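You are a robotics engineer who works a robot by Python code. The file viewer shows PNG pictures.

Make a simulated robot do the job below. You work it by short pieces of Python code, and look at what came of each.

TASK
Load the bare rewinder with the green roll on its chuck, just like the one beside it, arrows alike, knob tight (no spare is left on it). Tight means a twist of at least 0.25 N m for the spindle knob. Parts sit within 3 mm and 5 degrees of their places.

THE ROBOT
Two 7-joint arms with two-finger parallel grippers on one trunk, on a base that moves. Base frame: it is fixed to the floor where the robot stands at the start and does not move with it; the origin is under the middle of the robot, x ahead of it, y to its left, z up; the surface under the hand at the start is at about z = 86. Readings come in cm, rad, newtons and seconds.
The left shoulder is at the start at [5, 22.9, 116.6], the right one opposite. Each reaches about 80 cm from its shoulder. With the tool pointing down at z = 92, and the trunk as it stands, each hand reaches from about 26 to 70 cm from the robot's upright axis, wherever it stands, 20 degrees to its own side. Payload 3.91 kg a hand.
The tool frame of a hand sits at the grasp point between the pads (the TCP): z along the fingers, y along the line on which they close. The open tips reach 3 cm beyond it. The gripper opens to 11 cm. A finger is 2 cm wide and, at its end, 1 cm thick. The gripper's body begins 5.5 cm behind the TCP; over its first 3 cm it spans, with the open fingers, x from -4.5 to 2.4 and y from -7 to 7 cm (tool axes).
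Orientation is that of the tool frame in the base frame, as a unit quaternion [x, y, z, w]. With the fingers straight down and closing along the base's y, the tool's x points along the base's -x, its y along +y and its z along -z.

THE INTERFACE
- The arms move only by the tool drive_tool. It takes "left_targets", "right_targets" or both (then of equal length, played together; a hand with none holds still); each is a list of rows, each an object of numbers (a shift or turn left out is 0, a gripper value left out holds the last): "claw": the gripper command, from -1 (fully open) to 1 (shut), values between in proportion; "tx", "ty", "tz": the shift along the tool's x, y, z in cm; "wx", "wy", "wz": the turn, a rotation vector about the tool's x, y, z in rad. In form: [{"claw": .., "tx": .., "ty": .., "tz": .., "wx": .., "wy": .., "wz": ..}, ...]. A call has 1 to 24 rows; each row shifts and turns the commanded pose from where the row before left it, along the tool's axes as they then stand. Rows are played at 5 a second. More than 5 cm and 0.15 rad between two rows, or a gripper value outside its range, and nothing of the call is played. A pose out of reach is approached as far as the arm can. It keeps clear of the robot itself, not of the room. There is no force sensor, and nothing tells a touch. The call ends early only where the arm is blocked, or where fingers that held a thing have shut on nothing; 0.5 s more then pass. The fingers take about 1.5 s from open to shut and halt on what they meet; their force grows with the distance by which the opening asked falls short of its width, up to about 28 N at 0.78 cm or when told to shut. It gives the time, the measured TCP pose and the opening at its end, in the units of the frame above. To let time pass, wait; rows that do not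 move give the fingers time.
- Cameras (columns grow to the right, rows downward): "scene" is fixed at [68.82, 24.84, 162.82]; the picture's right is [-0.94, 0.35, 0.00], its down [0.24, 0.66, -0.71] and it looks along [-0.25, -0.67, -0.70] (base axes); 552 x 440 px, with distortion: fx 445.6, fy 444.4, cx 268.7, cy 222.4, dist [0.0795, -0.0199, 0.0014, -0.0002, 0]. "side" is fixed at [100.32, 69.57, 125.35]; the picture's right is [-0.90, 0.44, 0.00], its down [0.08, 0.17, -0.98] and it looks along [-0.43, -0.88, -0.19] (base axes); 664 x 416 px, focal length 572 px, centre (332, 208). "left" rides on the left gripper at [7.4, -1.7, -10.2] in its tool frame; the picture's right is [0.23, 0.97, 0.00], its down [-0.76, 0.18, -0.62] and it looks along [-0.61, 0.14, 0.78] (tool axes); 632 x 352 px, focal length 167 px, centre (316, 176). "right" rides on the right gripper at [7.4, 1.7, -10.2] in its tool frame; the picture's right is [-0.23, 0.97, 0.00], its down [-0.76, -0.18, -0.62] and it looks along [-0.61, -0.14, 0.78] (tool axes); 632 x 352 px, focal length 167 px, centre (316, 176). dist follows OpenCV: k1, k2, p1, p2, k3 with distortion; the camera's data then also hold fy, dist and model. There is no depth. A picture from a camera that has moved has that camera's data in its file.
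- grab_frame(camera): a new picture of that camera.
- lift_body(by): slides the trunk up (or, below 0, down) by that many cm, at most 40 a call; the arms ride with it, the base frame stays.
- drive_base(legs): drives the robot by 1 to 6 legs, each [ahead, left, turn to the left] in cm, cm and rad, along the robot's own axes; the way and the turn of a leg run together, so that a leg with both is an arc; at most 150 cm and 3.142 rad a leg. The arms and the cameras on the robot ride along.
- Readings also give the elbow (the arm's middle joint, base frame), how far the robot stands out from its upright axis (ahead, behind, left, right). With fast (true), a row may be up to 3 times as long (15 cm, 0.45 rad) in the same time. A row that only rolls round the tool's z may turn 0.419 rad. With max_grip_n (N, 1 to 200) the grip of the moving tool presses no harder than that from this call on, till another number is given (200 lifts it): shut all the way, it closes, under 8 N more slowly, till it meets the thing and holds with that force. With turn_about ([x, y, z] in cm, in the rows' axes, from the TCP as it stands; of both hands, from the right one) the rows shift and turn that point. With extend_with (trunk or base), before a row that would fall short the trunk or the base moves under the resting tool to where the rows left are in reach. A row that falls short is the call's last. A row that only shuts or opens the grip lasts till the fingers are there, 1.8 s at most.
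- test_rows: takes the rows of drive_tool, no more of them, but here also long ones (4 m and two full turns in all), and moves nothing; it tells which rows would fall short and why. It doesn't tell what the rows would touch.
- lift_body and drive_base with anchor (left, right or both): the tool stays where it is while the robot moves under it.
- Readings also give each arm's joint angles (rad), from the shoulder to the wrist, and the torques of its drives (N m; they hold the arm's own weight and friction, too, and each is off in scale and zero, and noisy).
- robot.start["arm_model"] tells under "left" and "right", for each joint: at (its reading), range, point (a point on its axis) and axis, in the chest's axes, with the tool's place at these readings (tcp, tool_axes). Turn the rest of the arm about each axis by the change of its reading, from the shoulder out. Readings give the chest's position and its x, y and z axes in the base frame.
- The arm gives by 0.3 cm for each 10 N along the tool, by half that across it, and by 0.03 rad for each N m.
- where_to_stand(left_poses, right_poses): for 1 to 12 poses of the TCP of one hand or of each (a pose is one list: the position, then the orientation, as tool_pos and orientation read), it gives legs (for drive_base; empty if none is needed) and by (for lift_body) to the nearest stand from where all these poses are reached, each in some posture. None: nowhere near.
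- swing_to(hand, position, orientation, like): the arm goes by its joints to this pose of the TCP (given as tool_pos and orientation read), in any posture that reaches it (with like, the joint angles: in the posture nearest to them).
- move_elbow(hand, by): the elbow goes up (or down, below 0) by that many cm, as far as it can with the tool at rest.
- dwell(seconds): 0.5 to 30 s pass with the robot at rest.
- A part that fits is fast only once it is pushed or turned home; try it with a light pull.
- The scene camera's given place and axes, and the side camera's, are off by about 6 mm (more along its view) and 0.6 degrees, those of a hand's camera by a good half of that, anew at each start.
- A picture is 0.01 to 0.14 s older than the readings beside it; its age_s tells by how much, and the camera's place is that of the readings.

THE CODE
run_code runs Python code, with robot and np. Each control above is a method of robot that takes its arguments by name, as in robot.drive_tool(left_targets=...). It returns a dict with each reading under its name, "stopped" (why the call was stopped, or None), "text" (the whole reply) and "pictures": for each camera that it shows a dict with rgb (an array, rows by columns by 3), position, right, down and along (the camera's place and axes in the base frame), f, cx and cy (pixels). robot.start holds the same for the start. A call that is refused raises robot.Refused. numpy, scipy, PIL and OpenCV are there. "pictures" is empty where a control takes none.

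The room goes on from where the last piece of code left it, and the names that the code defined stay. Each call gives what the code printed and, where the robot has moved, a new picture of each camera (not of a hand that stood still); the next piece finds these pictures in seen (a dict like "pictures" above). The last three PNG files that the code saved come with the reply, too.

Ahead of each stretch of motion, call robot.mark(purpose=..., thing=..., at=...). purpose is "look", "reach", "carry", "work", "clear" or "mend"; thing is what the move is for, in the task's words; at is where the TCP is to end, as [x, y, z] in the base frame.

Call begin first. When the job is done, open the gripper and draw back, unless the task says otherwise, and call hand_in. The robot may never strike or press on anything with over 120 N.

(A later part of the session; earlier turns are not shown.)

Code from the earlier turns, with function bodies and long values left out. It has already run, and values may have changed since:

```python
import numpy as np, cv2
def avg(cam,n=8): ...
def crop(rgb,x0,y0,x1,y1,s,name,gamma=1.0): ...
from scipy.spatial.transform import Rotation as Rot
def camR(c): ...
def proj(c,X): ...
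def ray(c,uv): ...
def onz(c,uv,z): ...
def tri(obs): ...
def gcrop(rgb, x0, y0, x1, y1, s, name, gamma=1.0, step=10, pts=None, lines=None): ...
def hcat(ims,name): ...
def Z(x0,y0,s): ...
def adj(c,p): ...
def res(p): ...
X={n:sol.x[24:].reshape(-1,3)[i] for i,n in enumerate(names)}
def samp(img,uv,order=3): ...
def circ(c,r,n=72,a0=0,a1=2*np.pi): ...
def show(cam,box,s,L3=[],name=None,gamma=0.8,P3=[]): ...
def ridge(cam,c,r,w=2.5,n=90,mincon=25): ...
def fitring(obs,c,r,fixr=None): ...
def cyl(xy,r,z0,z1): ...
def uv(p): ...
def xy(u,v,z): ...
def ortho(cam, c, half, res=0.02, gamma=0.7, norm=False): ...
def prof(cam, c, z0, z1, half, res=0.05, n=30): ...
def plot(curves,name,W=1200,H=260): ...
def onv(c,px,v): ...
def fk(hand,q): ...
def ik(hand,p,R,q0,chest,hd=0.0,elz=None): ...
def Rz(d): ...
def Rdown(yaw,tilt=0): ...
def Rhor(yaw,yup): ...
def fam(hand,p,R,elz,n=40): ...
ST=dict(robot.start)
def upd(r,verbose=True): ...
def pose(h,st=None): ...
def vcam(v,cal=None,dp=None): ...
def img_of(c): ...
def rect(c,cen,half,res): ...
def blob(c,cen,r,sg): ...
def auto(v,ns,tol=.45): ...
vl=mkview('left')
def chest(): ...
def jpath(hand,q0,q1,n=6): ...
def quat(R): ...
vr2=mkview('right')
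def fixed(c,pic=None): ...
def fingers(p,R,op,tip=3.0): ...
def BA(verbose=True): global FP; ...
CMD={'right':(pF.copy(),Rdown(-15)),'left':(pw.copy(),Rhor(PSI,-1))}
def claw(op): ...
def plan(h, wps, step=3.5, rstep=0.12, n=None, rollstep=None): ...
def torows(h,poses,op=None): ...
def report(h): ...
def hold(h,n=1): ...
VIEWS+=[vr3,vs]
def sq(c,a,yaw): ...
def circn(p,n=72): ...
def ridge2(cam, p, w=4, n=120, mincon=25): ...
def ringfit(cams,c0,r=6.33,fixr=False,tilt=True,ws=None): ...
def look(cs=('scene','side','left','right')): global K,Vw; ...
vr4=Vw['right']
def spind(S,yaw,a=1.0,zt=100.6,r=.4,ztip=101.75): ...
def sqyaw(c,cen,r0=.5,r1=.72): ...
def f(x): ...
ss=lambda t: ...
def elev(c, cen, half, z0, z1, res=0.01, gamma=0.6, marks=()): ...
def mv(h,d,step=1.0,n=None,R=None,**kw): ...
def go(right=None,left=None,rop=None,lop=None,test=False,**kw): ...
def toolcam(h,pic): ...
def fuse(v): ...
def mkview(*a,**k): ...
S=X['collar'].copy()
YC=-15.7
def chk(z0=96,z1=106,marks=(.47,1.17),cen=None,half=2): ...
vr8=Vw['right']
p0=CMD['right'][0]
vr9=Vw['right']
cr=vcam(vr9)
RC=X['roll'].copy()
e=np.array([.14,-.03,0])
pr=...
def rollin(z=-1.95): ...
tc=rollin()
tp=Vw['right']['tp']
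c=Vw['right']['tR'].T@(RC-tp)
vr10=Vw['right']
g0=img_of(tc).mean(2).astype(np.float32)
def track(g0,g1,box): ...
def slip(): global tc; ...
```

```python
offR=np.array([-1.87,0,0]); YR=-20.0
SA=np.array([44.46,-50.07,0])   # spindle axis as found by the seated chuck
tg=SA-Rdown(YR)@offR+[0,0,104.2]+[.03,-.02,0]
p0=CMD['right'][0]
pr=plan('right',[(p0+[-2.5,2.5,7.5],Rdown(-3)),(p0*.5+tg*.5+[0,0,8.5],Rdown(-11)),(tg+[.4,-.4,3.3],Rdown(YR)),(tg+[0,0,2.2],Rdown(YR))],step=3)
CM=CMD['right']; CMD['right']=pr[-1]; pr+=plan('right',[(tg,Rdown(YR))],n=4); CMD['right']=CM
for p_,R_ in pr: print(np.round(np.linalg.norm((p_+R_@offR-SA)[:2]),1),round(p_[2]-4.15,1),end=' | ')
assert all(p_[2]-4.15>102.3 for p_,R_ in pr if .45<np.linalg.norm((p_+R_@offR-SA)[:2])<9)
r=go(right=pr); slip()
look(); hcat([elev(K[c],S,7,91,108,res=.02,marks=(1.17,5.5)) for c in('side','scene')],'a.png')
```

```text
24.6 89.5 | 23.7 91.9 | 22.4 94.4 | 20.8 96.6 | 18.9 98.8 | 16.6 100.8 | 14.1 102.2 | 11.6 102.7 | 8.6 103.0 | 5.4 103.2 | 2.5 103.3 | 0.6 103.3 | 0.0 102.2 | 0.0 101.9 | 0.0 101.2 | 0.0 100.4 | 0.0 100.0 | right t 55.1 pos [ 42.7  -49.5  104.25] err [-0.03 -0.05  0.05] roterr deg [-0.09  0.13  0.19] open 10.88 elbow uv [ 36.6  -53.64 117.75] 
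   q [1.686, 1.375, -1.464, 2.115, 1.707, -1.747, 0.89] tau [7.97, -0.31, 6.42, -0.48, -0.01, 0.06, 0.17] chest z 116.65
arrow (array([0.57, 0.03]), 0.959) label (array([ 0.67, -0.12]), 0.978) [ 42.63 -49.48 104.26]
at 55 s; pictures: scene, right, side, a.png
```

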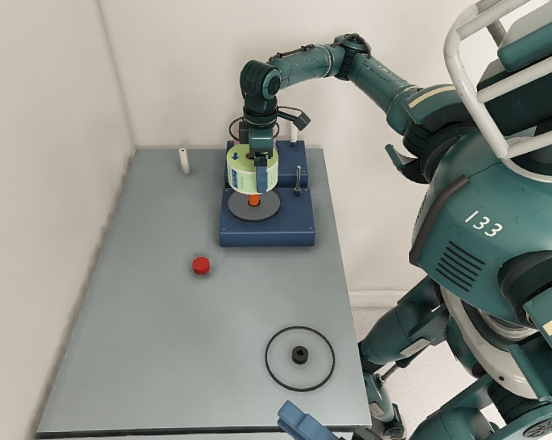

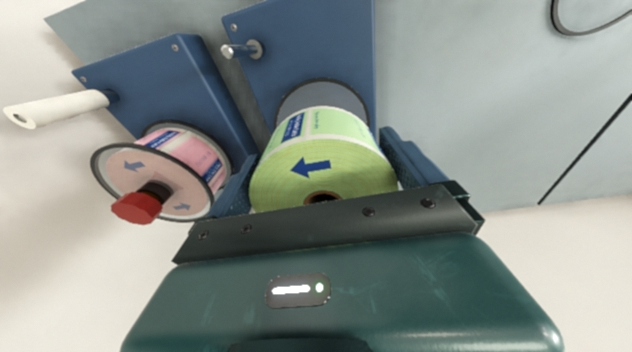

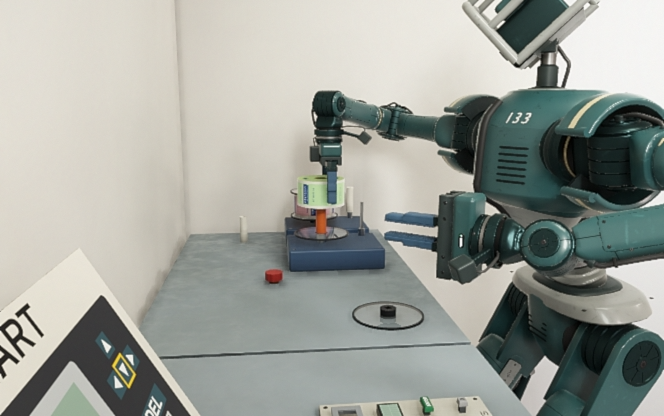

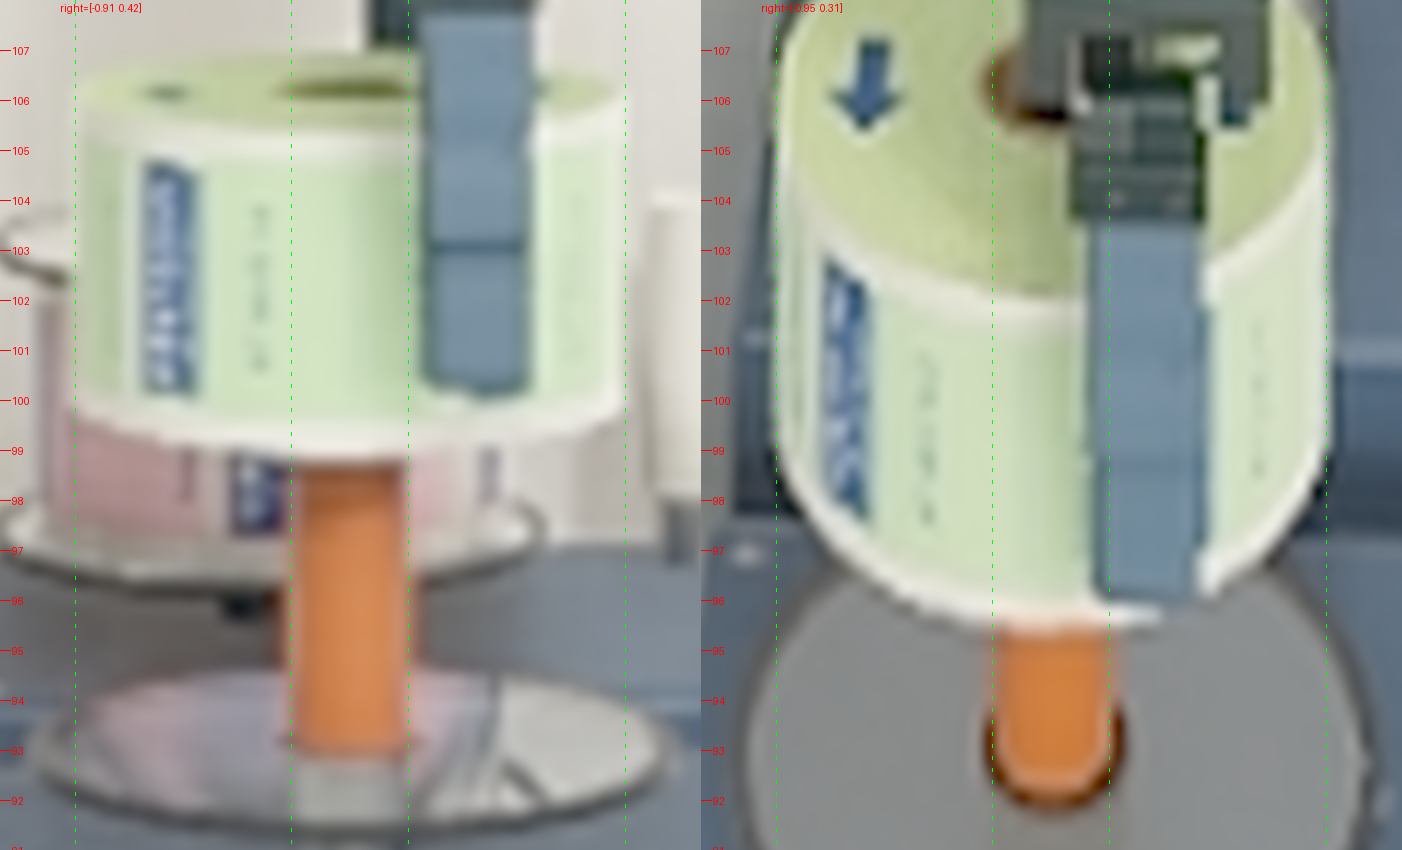

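```python
vr11=Vw['right']; auto(vr11,['A','B2'],.5); VIEWS.append(vr11)
r=mv('right',[.02,.05,-1.5],n=4); slip()
```

```text
right t 56.1 pos [ 42.8  -49.3  103.26] err [0.05 0.1  0.56] roterr deg [-0.29 -0.3   0.08] open 10.88 elbow uv [ 36.94 -53.79 117.81] 
   q [1.662, 1.377, -1.473, 2.128, 1.677, -1.719, 0.899] tau [3.92, -1.77, 3.18, 0.13, 0.25, 0.67, 0.15] chest z 116.63
arrow (array([0.58, 0.05]), 0.961) label (array([ 0.68, -0.07]), 0.977) [ 42.76 -49.35 103.25]
at 56 s; pictures: scene, right, side
```

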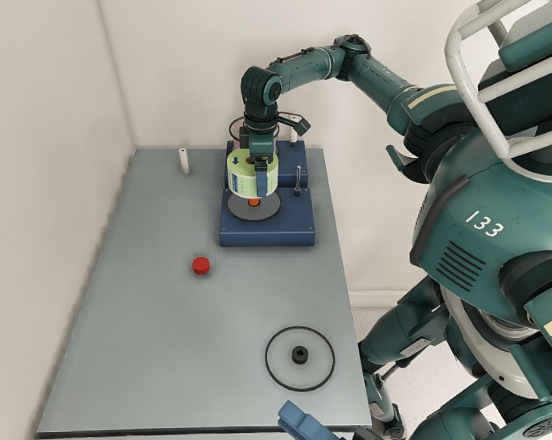

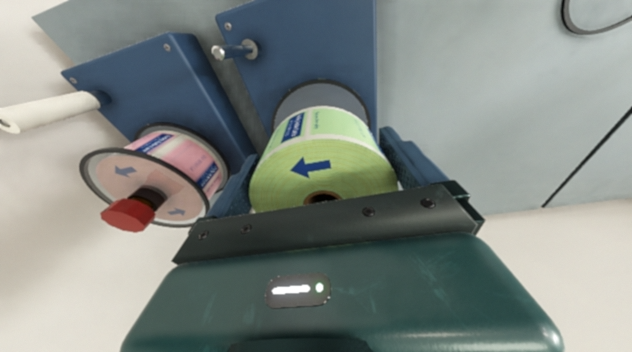

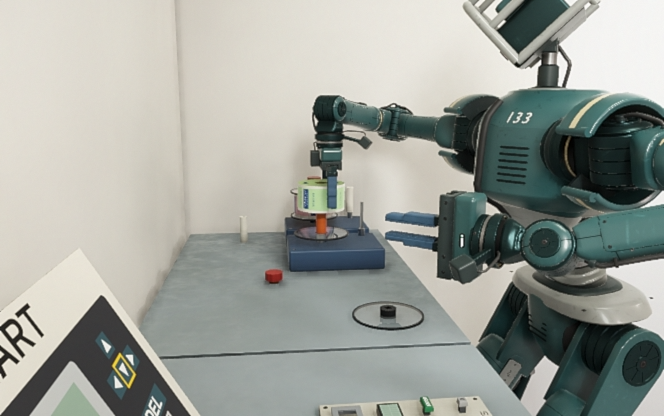

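```python
def jac(h,q,pt):
    ch,hd=chest(); Rc=Rot.from_euler('z',hd).as_matrix(); p,R,pts,axs=fk(h,np.array(q)); P=p+R@pt
    return np.array([Rc@np.cross(a,P-o) for a,o in zip(axs,pts)]),np.array([Rc@a for a in axs])
def force(tau0,pt,tau=None):
    Jv,Jw=jac('right',ST['right_joint angles'],np.array(pt)); Jv=Jv/100; d=-(np.array(tau if tau is not None else ST['right_joint torques'])-tau0); w=1/np.array([.8,1,.5,.4,.12,.12,.1])
    F=np.linalg.lstsq(Jv*w[:,None],d*w,rcond=None)[0]; print('F on hand',F,'res',Jv@F-d); return F
tauR=np.array([7.97,-0.31,6.42,-0.48,-0.01,0.06,0.17])
force(tauR,[-1.87,0,4.15]); print(jac('right',ST['right_joint angles'],np.array([-1.87,0,4.15])))
look(); v=Vw['right']; auto(v,['A','B2'],.5); VIEWS.append(v); BA(False); S=X['collar'].copy()
for w in (vr11,v): print(w['tp']+w['dp'][:3]+w['tR']@[-1.87,0,4.15])
print(S,vr8['tp']+vr8['dp'][:3])
hcat([elev(K[c],S,7,91,108,res=.02,marks=(1.17,5.5)) for c in('side','scene')],'a.png')
```

```text
F on hand [-2.71 -1.96 12.83] res [-0.25 -0.57  0.11  0.11 -0.02 -0.01  0.03]
(array([[ 17.15,  -3.6 ,  32.71],
       [-17.51, -27.98,  -1.04],
       [ 17.84,   0.28,  29.91],
       [-13.23,  24.21,  -3.  ],
       [-11.91,  19.74,  -1.65],
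       [ 19.7 ,  12.15,   1.19],
       [ -0.63,  -1.75,   0.01]]), array([[-0.21, -0.98,  0.  ],
       [ 0.09, -0.02, -1.  ],
       [-0.01, -1.  ,  0.02],
       [-0.19,  0.02,  0.98],
       [ 0.84,  0.52,  0.15],
       [ 0.52, -0.85,  0.01],
       [ 0.01, -0.01, -1.  ]]))
[ 44.4  -50.12 100.09]
[ 44.51 -49.98  99.11]
[ 44.45 -50.02  91.58] [ 44.37 -50.01 109.22]
at 56 s; pictures: a.png
```

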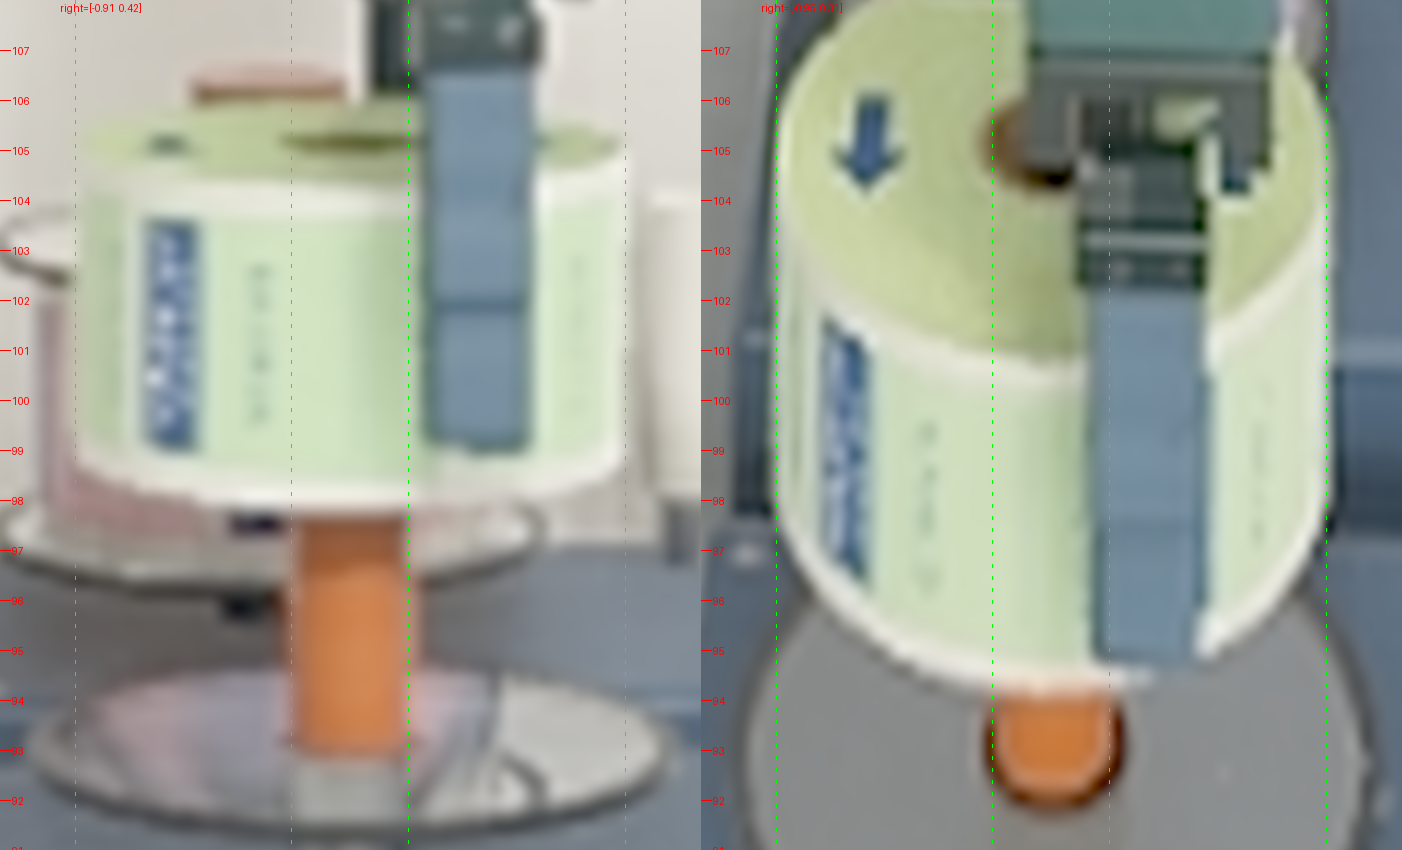

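```python
robot.mark(purpose='work',thing='green roll (press onto chuck)',at=[42.7,-49.4,97.4])
r=mv('right',[-.11,-.09,-.4],n=3); slip(); force(tauR,[-1.87,0,4.15])
```

```text
right t 57.1 pos [ 42.55 -49.36 103.06] err [-0.09  0.13  0.76] roterr deg [-0.35 -0.64  0.19] open 10.88 elbow uv [ 36.58 -53.88 117.29] 
   q [1.66, 1.386, -1.471, 2.133, 1.676, -1.712, 0.894] tau [2.49, -0.18, 1.83, 0.03, 0.35, 0.1, 0.08] chest z 116.6
arrow (array([0.57, 0.06]), 0.963) label (array([ 0.66, -0.07]), 0.978) [ 42.59 -49.35 103.13]
F on hand [-0.78 -0.89 16.18] res [-0.3   0.35  0.12 -0.09  0.01 -0.   -0.07]
at 57 s; pictures: scene, side
```

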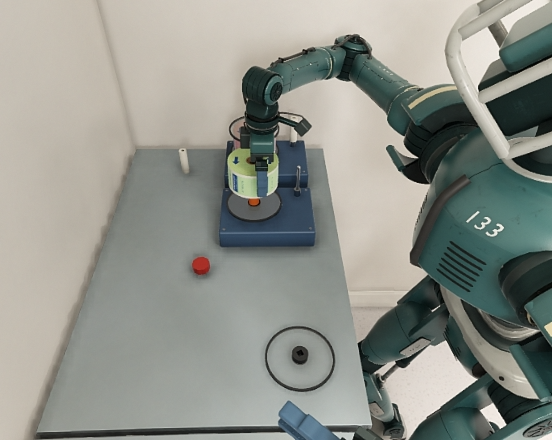

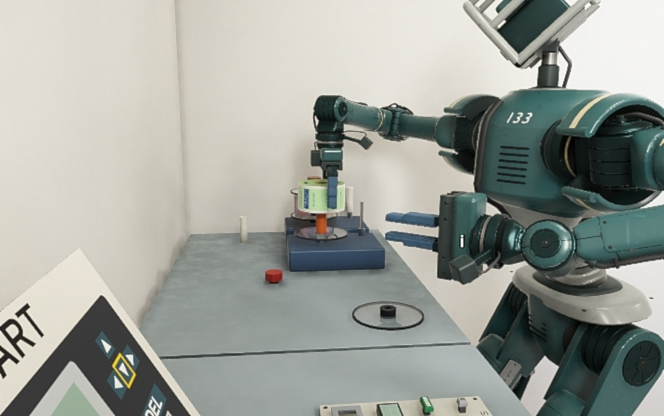

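```python
def mvrot(d,wdeg,pt,n=3,h='right',**kw):
    p,R=CMD[h]; R1=Rot.from_rotvec(np.radians(wdeg)).as_matrix()@R; p1=p+R@pt-R1@pt+np.array(d,float)
    return go(**{h:plan(h,[(p1,R1)],n=n)},**kw)
ptR=np.array([-1.87,0,4.15])
r=mvrot([0,-.02,-.5],[.5,.8,0],ptR); slip(); force(tauR,ptR); print(np.degrees(Rot.from_matrix(pose('right')[1]@Rdown(YR).T).as_rotvec()))
```

```text
right t 57.9 pos [ 42.57 -49.33 103.01] err [-0.13  0.22  1.18] roterr deg [-0.81 -1.21 -0.04] open 10.86 elbow uv [ 36.83 -53.46 117.32] 
   q [1.655, 1.379, -1.471, 2.128, 1.674, -1.714, 0.897] tau [-0.94, -1.48, -1.46, 0.17, 0.64, 0.56, 0.13] chest z 116.67
arrow (array([0.94, 1.23]), 0.969) label (array([0.86, 1.11]), 0.977) [ 42.61 -49.31 103.14]
F on hand [-2.79 -2.45 28.08] res [-0.11 -0.26  0.03 -0.39  0.04 -0.    0.02]
[-0.31 -0.41 -0.04]
at 58 s; pictures: scene, side
```

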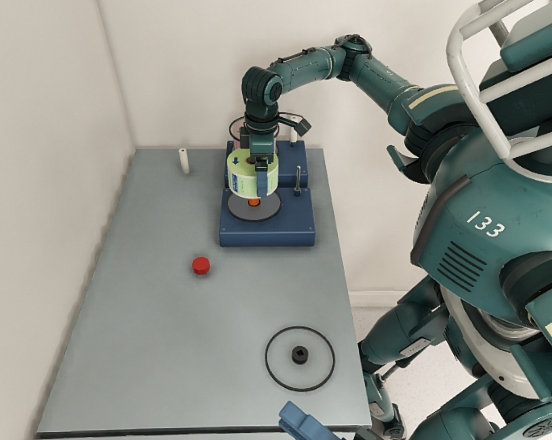

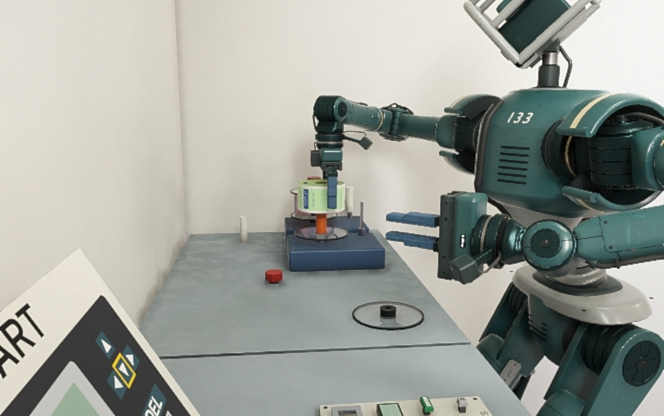

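```python
ptR=np.array([-1.92,0,4.05])
def setroll(c,yaw,tilt=(.2,.25),n=3,**kw):
    R=Rot.from_rotvec(np.radians([tilt[0],tilt[1],0])).as_matrix()@Rdown(yaw); return go(right=plan('right',[(np.array(c)-R@ptR,R)],n=n),**kw)
print(CMD['right'][0]+CMD['right'][1]@ptR)
def rstat():
    slip(); force(tauR,ptR); v=Vw['right']; print('roll bottom',v['tp']+v['tR']@ptR,'tool z',v['tR'][:,2]*57.3)
r=setroll([44.43,-50.22,98.75],YR-6,n=4); rstat()
```

```text
[ 44.45 -50.17  97.75]
right t 58.9 pos [ 42.74 -49.19 103.14] err [0.02 0.2  0.33] roterr deg [-0.09 -0.28  0.35] open 10.86 elbow uv [ 36.81 -53.7  117.46] 
   q [1.655, 1.375, -1.466, 2.124, 1.686, -1.719, 1.0] tau [5.54, -0.21, 4.36, -1.18, -0.25, -0.24, 0.21] chest z 116.57
arrow (array([0.69, 1.34]), 0.933) label (array([0.61, 1.25]), 0.974) [ 42.75 -49.2  103.19]
F on hand [-0.09  1.94  7.12] res [-0.19 -0.5   0.05 -0.43  0.04 -0.01  0.01]
roll bottom [ 44.48 -50.03  99.14] tool z [  0.     0.12 -57.3 ]
at 59 s; pictures: scene, right, side
```

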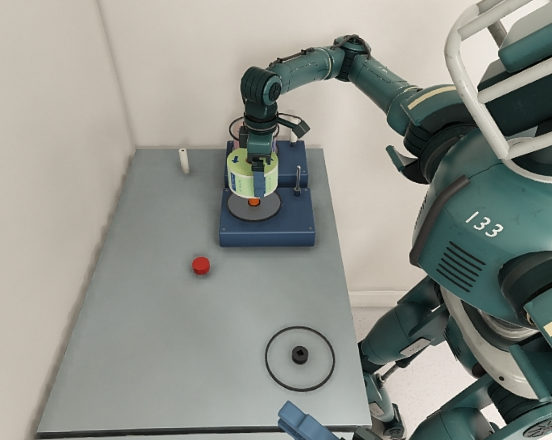

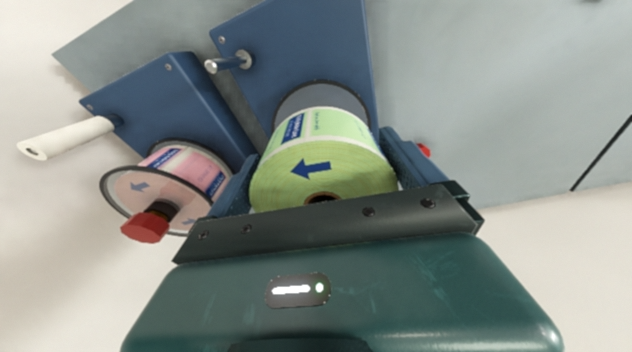

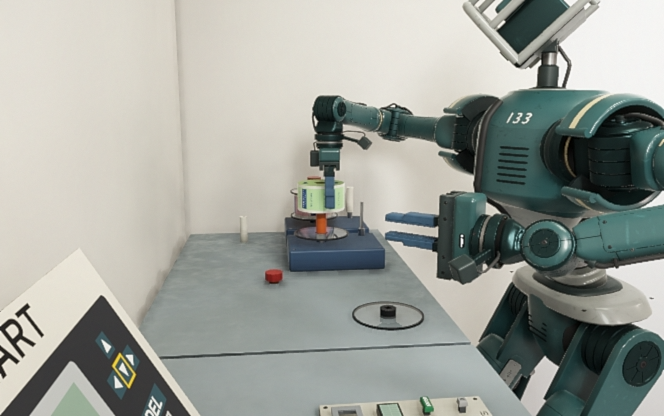

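```python
c0=np.array([44.44,-50.13,98.8]); ps=[]
for i in range(1,13):
    a=-np.pi/2+2*np.pi*i/9; rad=.24*min(1,.4+i*.3,(12-i)/2.)
    R=Rot.from_rotvec(np.radians([.2,.25,0])).as_matrix()@Rdown(YR-6+6*i/12); ps.append((c0+rad*np.array([np.cos(a),np.sin(a),0])-R@ptR,R))
r=go(right=ps); rstat()
look(); SIDE1=K['side']; SCENE1=K['scene']
def radial(c,cen,a0,a1,r0,r1):
    t=np.arange(r0,r1,.01); a=np.radians(np.linspace(a0,a1,30)); im=(img_of(c)/255)**2.2
    P=np.array(cen)+np.stack([t[:,None]*np.cos(a),t[:,None]*np.sin(a),0*t[:,None]*a],-1); q=proj(c,P.reshape(-1,3))
    return t,np.stack([samp(im[...,k],q).reshape(len(t),-1).mean(1) for k in range(3)],-1)
plot([(*radial(vcam(vr9),X['roll'],0,360,.7,1.9),'roll core',.1),(*prof(dict(vcam(vr4),f32=(img_of(vcam(vr4))/255)**2.2),X['chuck'],87,90,1.7,.01),'chuck',.1)],'a.png')
hcat([elev(vcam(vr2),X['chuck'],2,85,94,marks=(1.2,)),elev(vcam(vl),X['chuck'],2,85,94,marks=(1.2,)),elev(vcam(VIEWS[1]),X['chuck'],2,85,94,marks=(1.2,))],'b.png')
```

```text
right t 61.6 pos [ 42.62 -49.4  102.82] err [-0.03  0.09 -0.04] roterr deg [ 0.09  0.05 -0.04] open 10.86 elbow uv [ 36.62 -53.83 117.52] 
   q [1.639, 1.381, -1.461, 2.124, 1.682, -1.716, 0.894] tau [8.07, 0.29, 6.35, -0.24, 0.11, -0.04, 0.1] chest z 116.6
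arrow (array([0.7, 1.4]), 0.965) label (array([0.59, 1.26]), 0.974) [ 42.65 -49.4  102.81]
F on hand [ 0.7  -0.26 -0.34] res [ 0.12  0.55 -0.04  0.09 -0.01  0.   -0.07]
roll bottom [ 44.44 -50.03  98.75] tool z [ -0.31   0.33 -57.3 ]
at 62 s; pictures: scene, right, side, a.png, b.png
```

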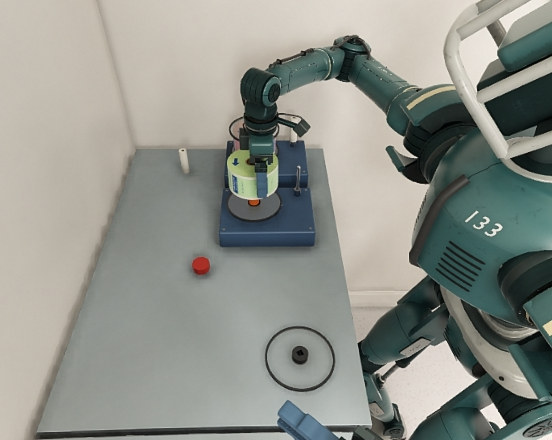

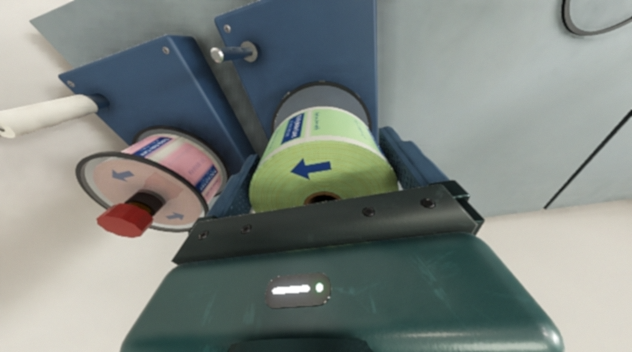

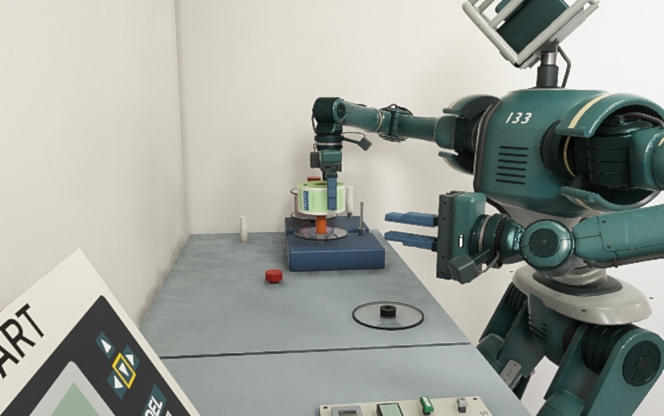

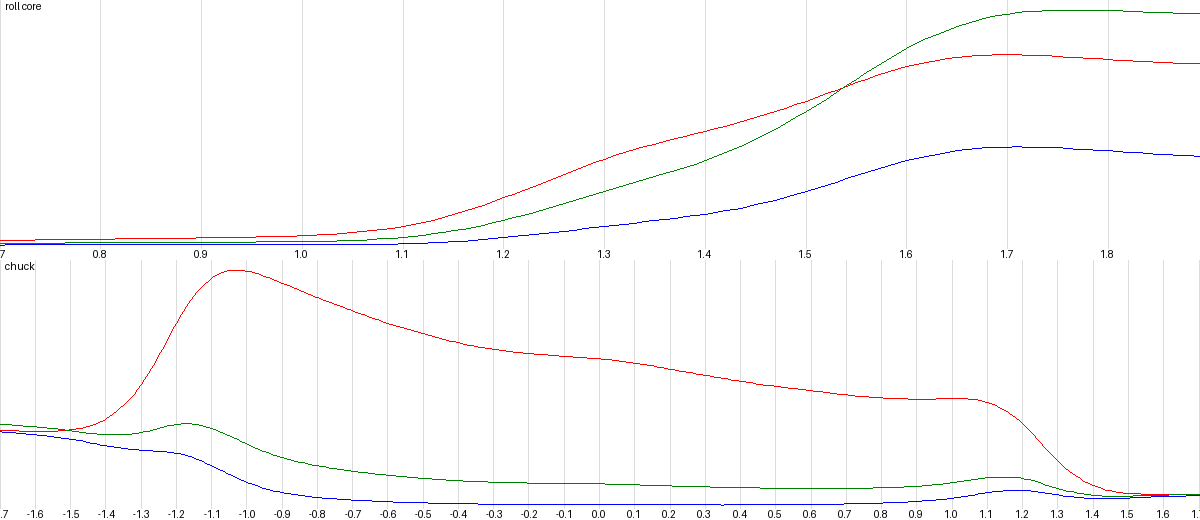

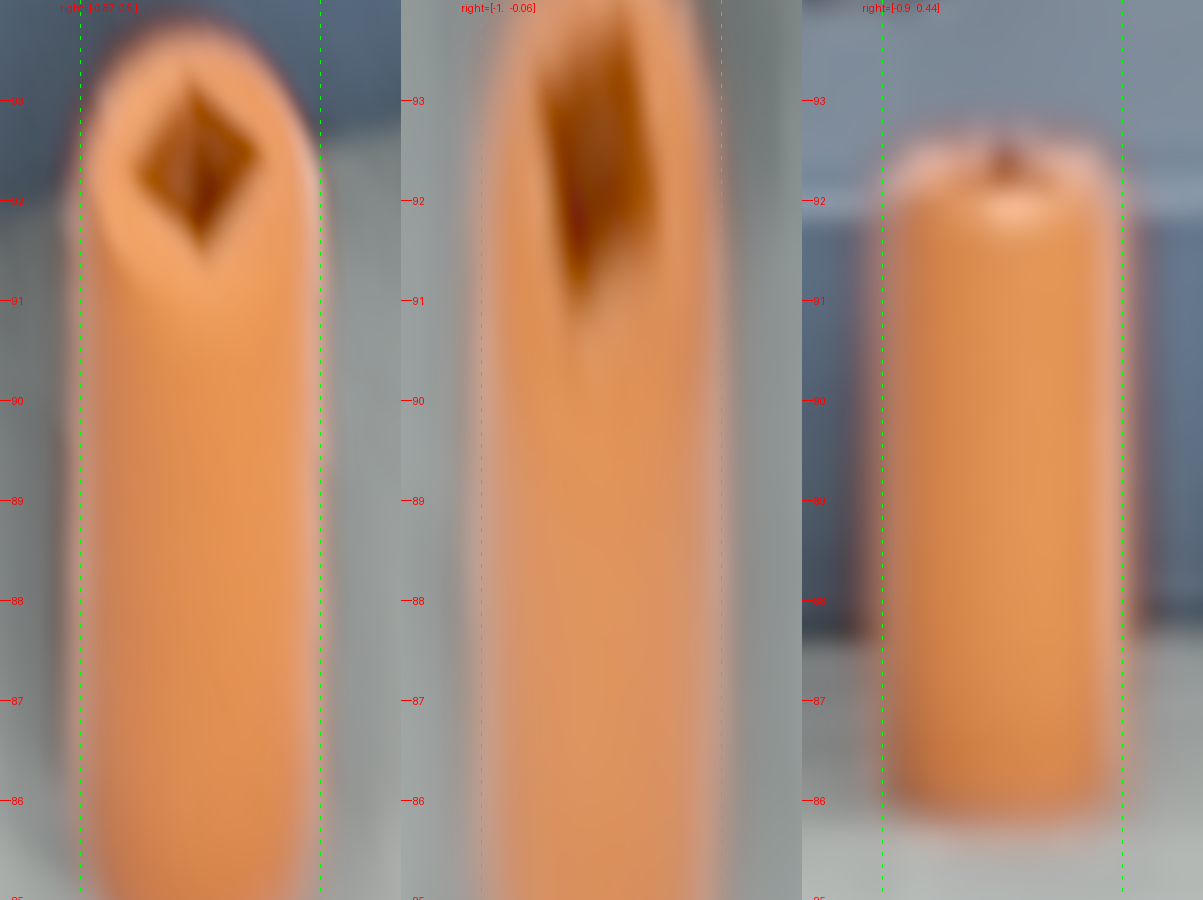

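```python
robot.mark(purpose='carry',thing='green roll',at=[42.65,-49.45,97.2])
for dz,w in((-1.2,[-.1,-.1,0]),(-4.45,[0,0,0])):
    r=mvrot([0,.02,dz],w,ptR,n=3 if dz>-2 else 7); rstat()
    if Vw['right']['tp'][2]-CMD['right'][0][2]>.35: print('resists'); break
look(); hcat([elev(K[c],S,7,90,104,res=.02,marks=(1.17,5.5)) for c in('side','scene')],'a.png')
```

```text
right t 62.5 pos [ 42.55 -49.45 101.57] err [-0.1   0.01 -0.09] roterr deg [ 0.19  0.15 -0.04] open 10.86 elbow uv [ 36.54 -53.72 117.06] 
   q [1.614, 1.388, -1.475, 2.133, 1.66, -1.686, 0.892] tau [8.38, 0.41, 6.55, -0.22, 0.06, 0.03, 0.11] chest z 116.6
arrow (array([0.71, 1.4 ]), 0.966) label (array([0.59, 1.32]), 0.976) [ 42.55 -49.41 101.64]
F on hand [ 0.4  -0.25 -0.95] res [ 0.19  0.73 -0.08  0.16 -0.02  0.01 -0.06]
roll bottom [ 44.33 -50.04  97.58] tool z [ -0.33   0.33 -57.3 ]
right t 64.2 pos [ 42.69 -49.47  97.37] err [ 0.04 -0.03  0.16] roterr deg [ 0.13 -0.19  0.19] open 10.86 elbow uv [ 36.05 -53.98 116.39] 
   q [1.518, 1.396, -1.522, 2.14, 1.566, -1.573, 0.885] tau [6.09, 1.16, 4.88, 0.1, -0.12, 0.2, 0.18] chest z 116.62
arrow (array([0.66, 1.46]), 0.973) label (array([0.56, 1.35]), 0.985) [ 42.72 -49.45  97.4 ]
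F on hand [-0.94  0.03  5.8 ] res [-0.2   1.67 -0.01  0.73 -0.07  0.03  0.02]
roll bottom [ 44.52 -50.09  93.35] tool z [ -0.05   0.24 -57.3 ]
at 64 s; pictures: scene, right, side, a.png
```

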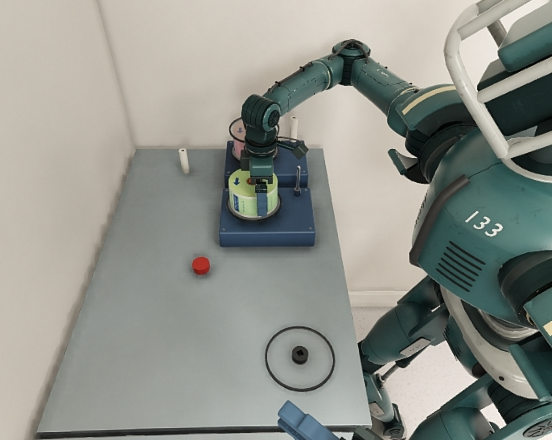

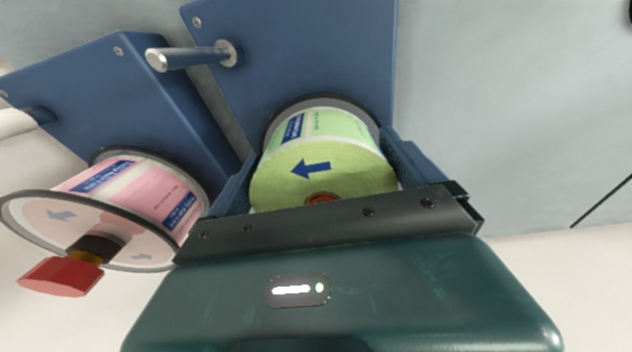

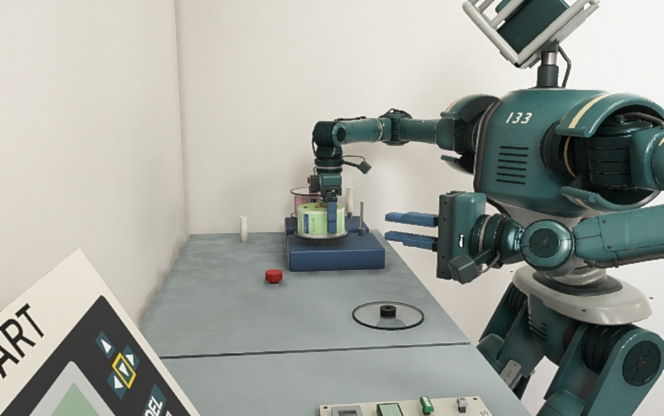

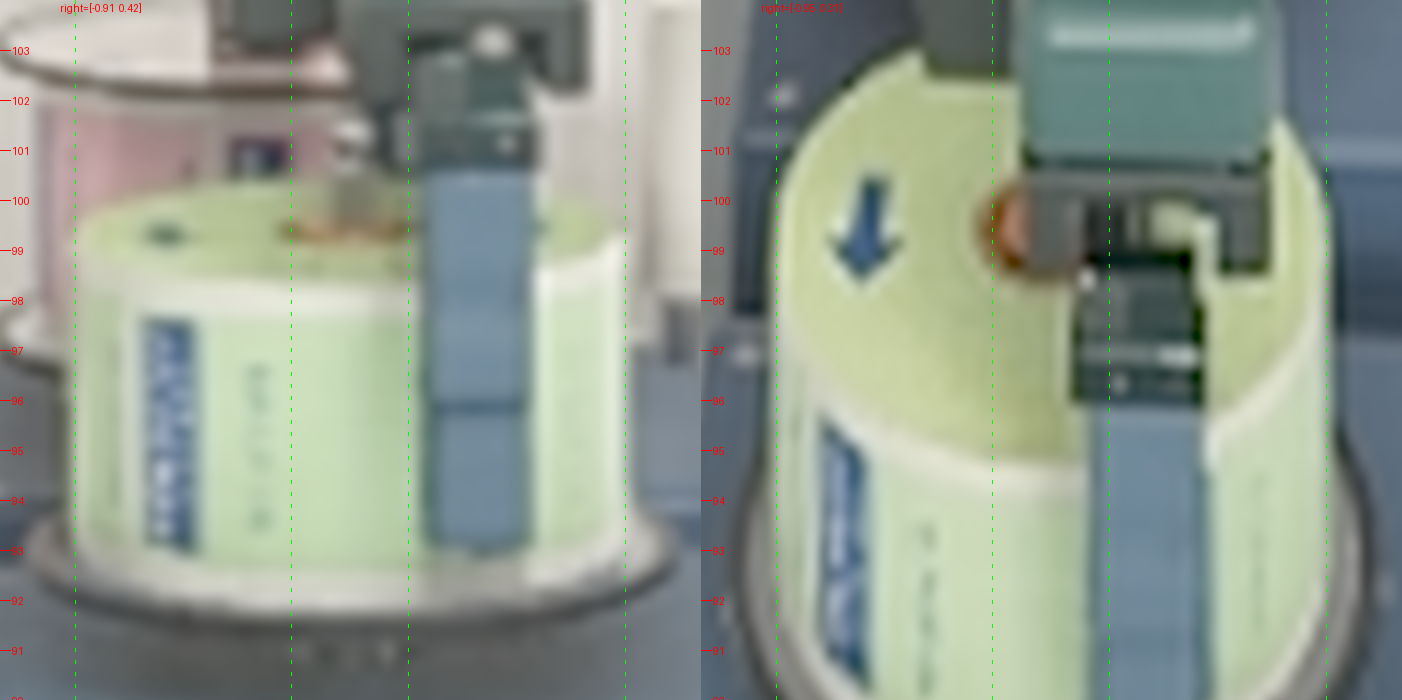

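```python
vr12=Vw['right']; auto(vr12,['A','B2'],.5); VIEWS.append(vr12)
p0,R_=CMD['right']
robot.mark(purpose='clear',thing='green roll',at=(p0+R_[:,0]*1.2+[0,0,7]).tolist())
r=go(right=hold('right'),rop=11)
WC=X['white'].copy(); YW=-24
pr=plan('right',[(p0+R_[:,0]*1.1+[0,0,1.2],Rdown(YR)),(p0+R_[:,0]*1.1+[0,0,6.6],Rdown(YR))],step=2.5)
r=go(right=pr)
robot.mark(purpose='reach',thing='white guide roller',at=[WC[0],WC[1],93.6])
pr=plan('right',[(xy(63,-33,106),Rdown(YR)),(xy(75,-48.5,101.5),Rdown(YW)),(np.r_[WC[:2],97.2],Rdown(YW))])
r=go(right=pr,rop={i:4.0 for i in range(3,24)})
look(); vr13=Vw['right']; auto(vr13,['white'],.8); VIEWS.append(vr13); BA(False); cr=vcam(vr13); print(X['white'],vr13['tp'],vr13['dp'][:3])
show(cr,(280,90,360,180),8,cyl(X['white'],1.0,86.1,X['white'][2])+[circ(X['white'],.35)],'a.png')
```

```text
right t 64.9 pos [ 42.75 -49.46  97.16] err [ 0.1  -0.02 -0.05] roterr deg [-0.01 -0.28  0.08] open 10.96 elbow uv [ 36.05 -53.98 116.39] 
   q [1.515, 1.396, -1.525, 2.142, 1.56, -1.567, 0.887] tau [6.53, 0.3, 5.17, 0.03, 0.21, -0.14, 0.12] chest z 116.6
right t 66.2 pos [ 41.78 -49.24 103.81] err [ 0.17 -0.18  0.  ] roterr deg [ 0.23 -0.04  0.19] open 10.96 elbow uv [ 36.07 -53.98 117.72] 
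   q [1.658, 1.403, -1.447, 2.155, 1.703, -1.737, 0.906] tau [6.4, -1.08, 5.31, -0.89, 0.25, -0.16, 0.18] chest z 116.87
right t 70.0 pos [ 55.1  -76.1   97.02] err [-0.27  0.21 -0.18] roterr deg [-0.11  0.02 -0.13] open 3.96 elbow uv [ 48.82 -44.93 116.16] 
   q [1.55, 0.897, -1.546, 0.557, 1.557, -1.564, -0.126] tau [12.85, 0.68, 2.82, 0.1, 0.11, -0.08, 0.15] chest z 116.63
[ 55.38 -76.37  93.09] [ 55.19 -76.2   97.  ] [ 0.    0.03 -0.01]
at 70 s; pictures: scene, right, side, a.png
```

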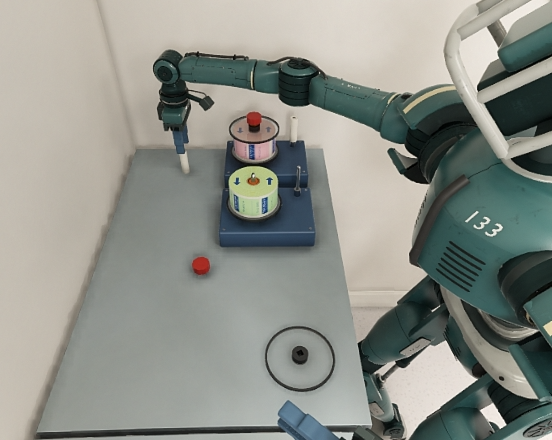

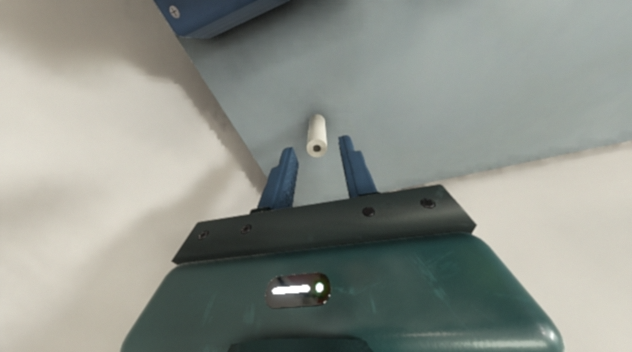

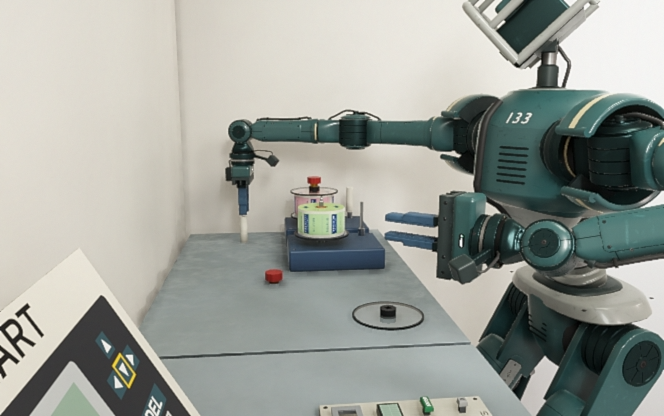

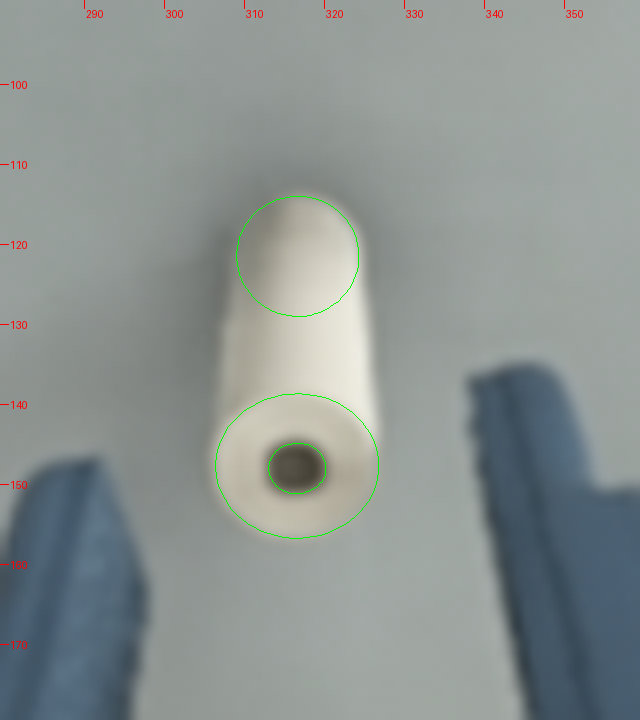

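```python
tg=np.r_[X['white'][:2],93.6]+[.15,-.12,.1]
r=go(right=plan('right',[(tg,Rdown(YW))],step=1.8))
look(('right',)); vw=Vw['right']; print(blob(toolcam('right',vw['pic']),[0,0,vw['tp'][2]-93.1],.7,-1),vw['tp'])
r=go(right=hold('right'),rop=0)
look(('right',)); vw=Vw['right']; zW=vw['tp'][2]-93.1; bW=blob(toolcam('right',vw['pic']),[0,0,zW],.7,-1)[1]; print(bW,vw['tp'])
pv=[vr8,vr11,VIEWS[-3],vr12]; ims=[]
for w in pv:
    c=vcam(w); q=proj(c,X['pin'])[0].astype(int); box=(q[0]-15,max(0,q[1]-25),q[0]+(55 if w is not vr12 else 95),q[1]+25)
    ims.append(show(c,box,5 if w is not vr12 else 12,cyl(X['pin'],.3,93,X['pin'][2])+cyl(X['pin'],.8,91.1,92.9)))
hcat(ims[:3],'a.png'); ims[3].save('b.png')
```

```text
right t 71.0 pos [ 55.29 -76.45  93.57] err [-0.24  0.04 -0.13] roterr deg [-0.11  0.02 -0.13] open 3.96 elbow uv [ 49.46 -44.44 114.47] 
   q [1.475, 0.862, -1.525, 0.487, 1.566, -1.504, -0.162] tau [13.18, 1.88, 2.41, 0.4, 0.12, 0.0, 0.18] chest z 116.63
(array([318.29, 166.24]), array([0.03, 0.06, 0.46])) [ 55.3  -76.48  93.56]
right t 71.7 pos [ 55.3  -76.45  93.56] err [-0.23  0.04 -0.14] roterr deg [-0.11  0.02 -0.13] open 1.86 elbow uv [ 49.46 -44.44 114.47] 
   q [1.475, 0.862, -1.525, 0.487, 1.566, -1.503, -0.162] tau [13.46, 1.82, 2.42, 0.05, 0.13, -0.09, 0.14] chest z 116.63
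[-0.01  0.28  0.45] [ 55.32 -76.47  93.55]
at 72 s; pictures: scene, right, side, a.png, b.png
```

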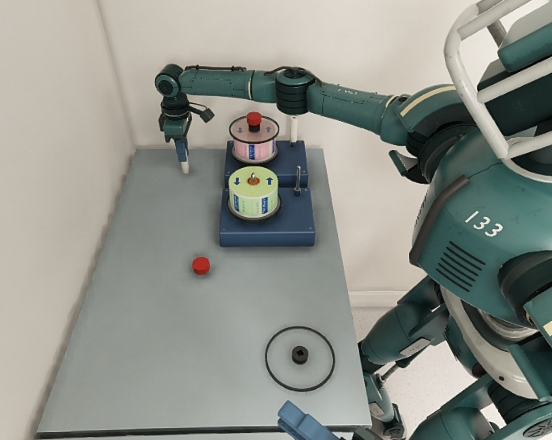

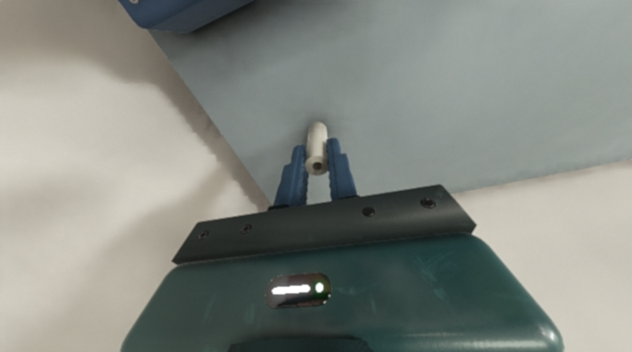

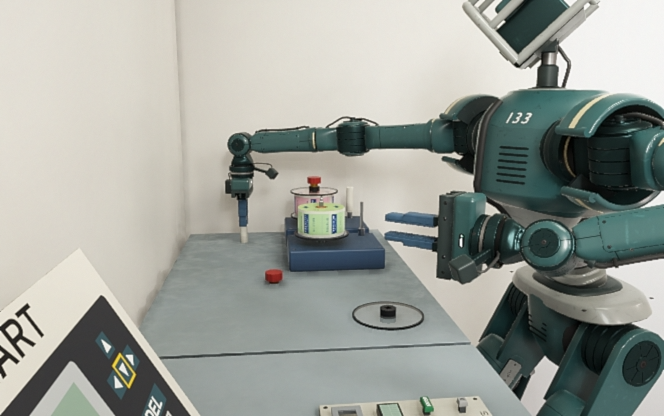

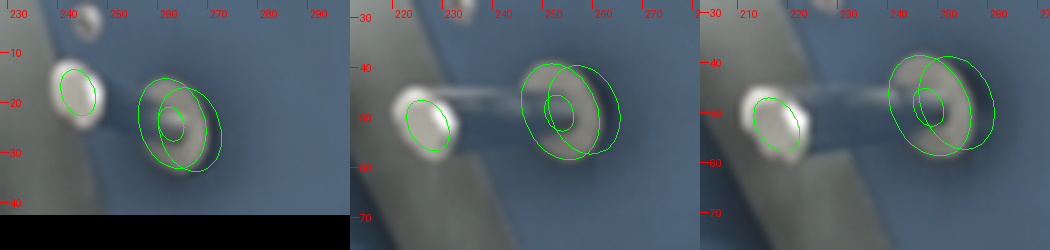

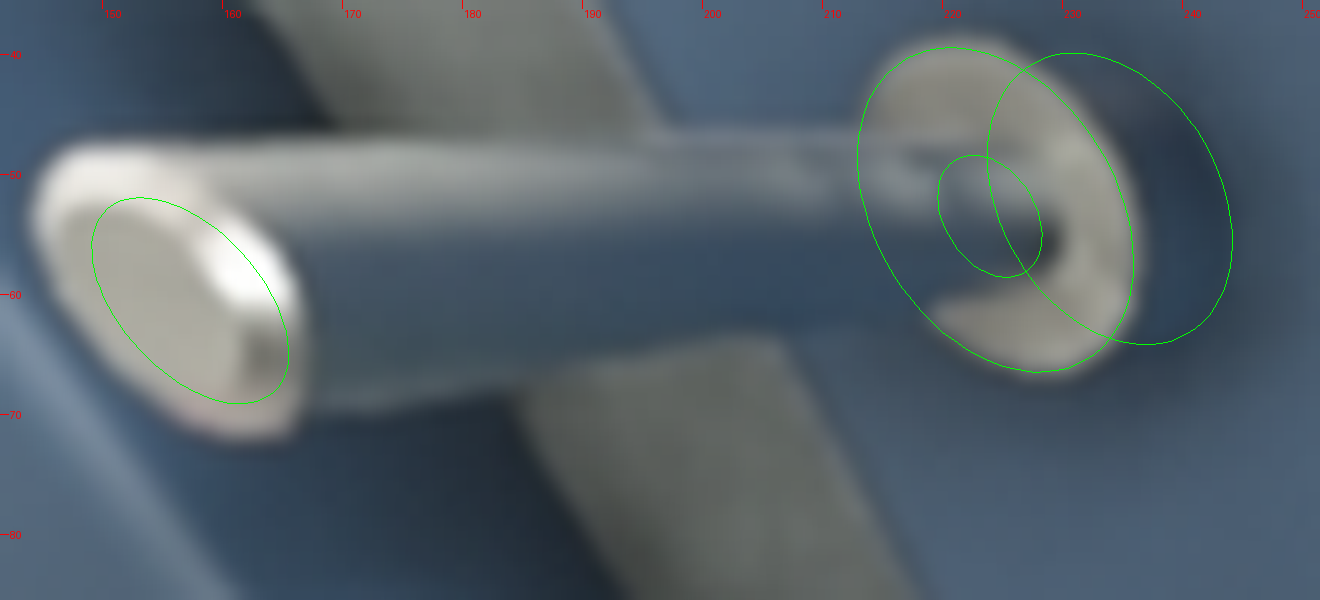

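```python
PN=X['pin'].copy(); print(PN); YP=-22
tg=np.r_[PN[:2],107.55]+[0,-.03,0]
robot.mark(purpose='carry',thing='white guide roller',at=[PN[0],PN[1],100.3])
p0=CMD['right'][0]
pr=plan('right',[(p0+[-.4,.6,4],Rdown(YW)),(xy(70,-46.5,107.5),Rdown(YP)),(xy(58,-41,110),Rdown(YP)),(tg+[1,-.5,1.3],Rdown(YP)),(tg,Rdown(YP))])
r=go(right=pr)
def chk(cen,z0,z1,marks,half=2,res=.0125):
    look(('scene','side','right'))
    hcat([elev(K[c],cen,half,z0,z1,marks=marks,res=res,gamma=1) for c in('side','scene','right')],'a.png'); print('fused tcp',Vw['right']['tp'],'tool z',Vw['right']['tR'][:,2]*57.3)
chk(PN,92,105,(.4,1.0))
tc=toolcam('right',Vw['right']['pic']); show(tc,(290,95,345,185),10,cyl([0,0],.97,.45,7.45)+[circ([0,0,.45],.4)],'b.png')
```

```text
[ 32.87 -51.12  99.49]
right t 75.3 pos [ 32.78 -51.12 107.31] err [-0.09  0.03 -0.24] roterr deg [ 0.13  0.09 -0.26] open 1.86 elbow uv [ 27.1  -56.21 116.46] 
   q [1.761, 1.696, -1.347, 2.321, 1.848, -1.885, 0.846] tau [3.55, -1.15, 4.34, -1.12, 0.2, -0.13, 0.11] chest z 116.6
fused tcp [ 32.8  -51.14 107.34] tool z [ -0.1    0.17 -57.3 ]
at 75 s; pictures: scene, right, side, a.png, b.png
```

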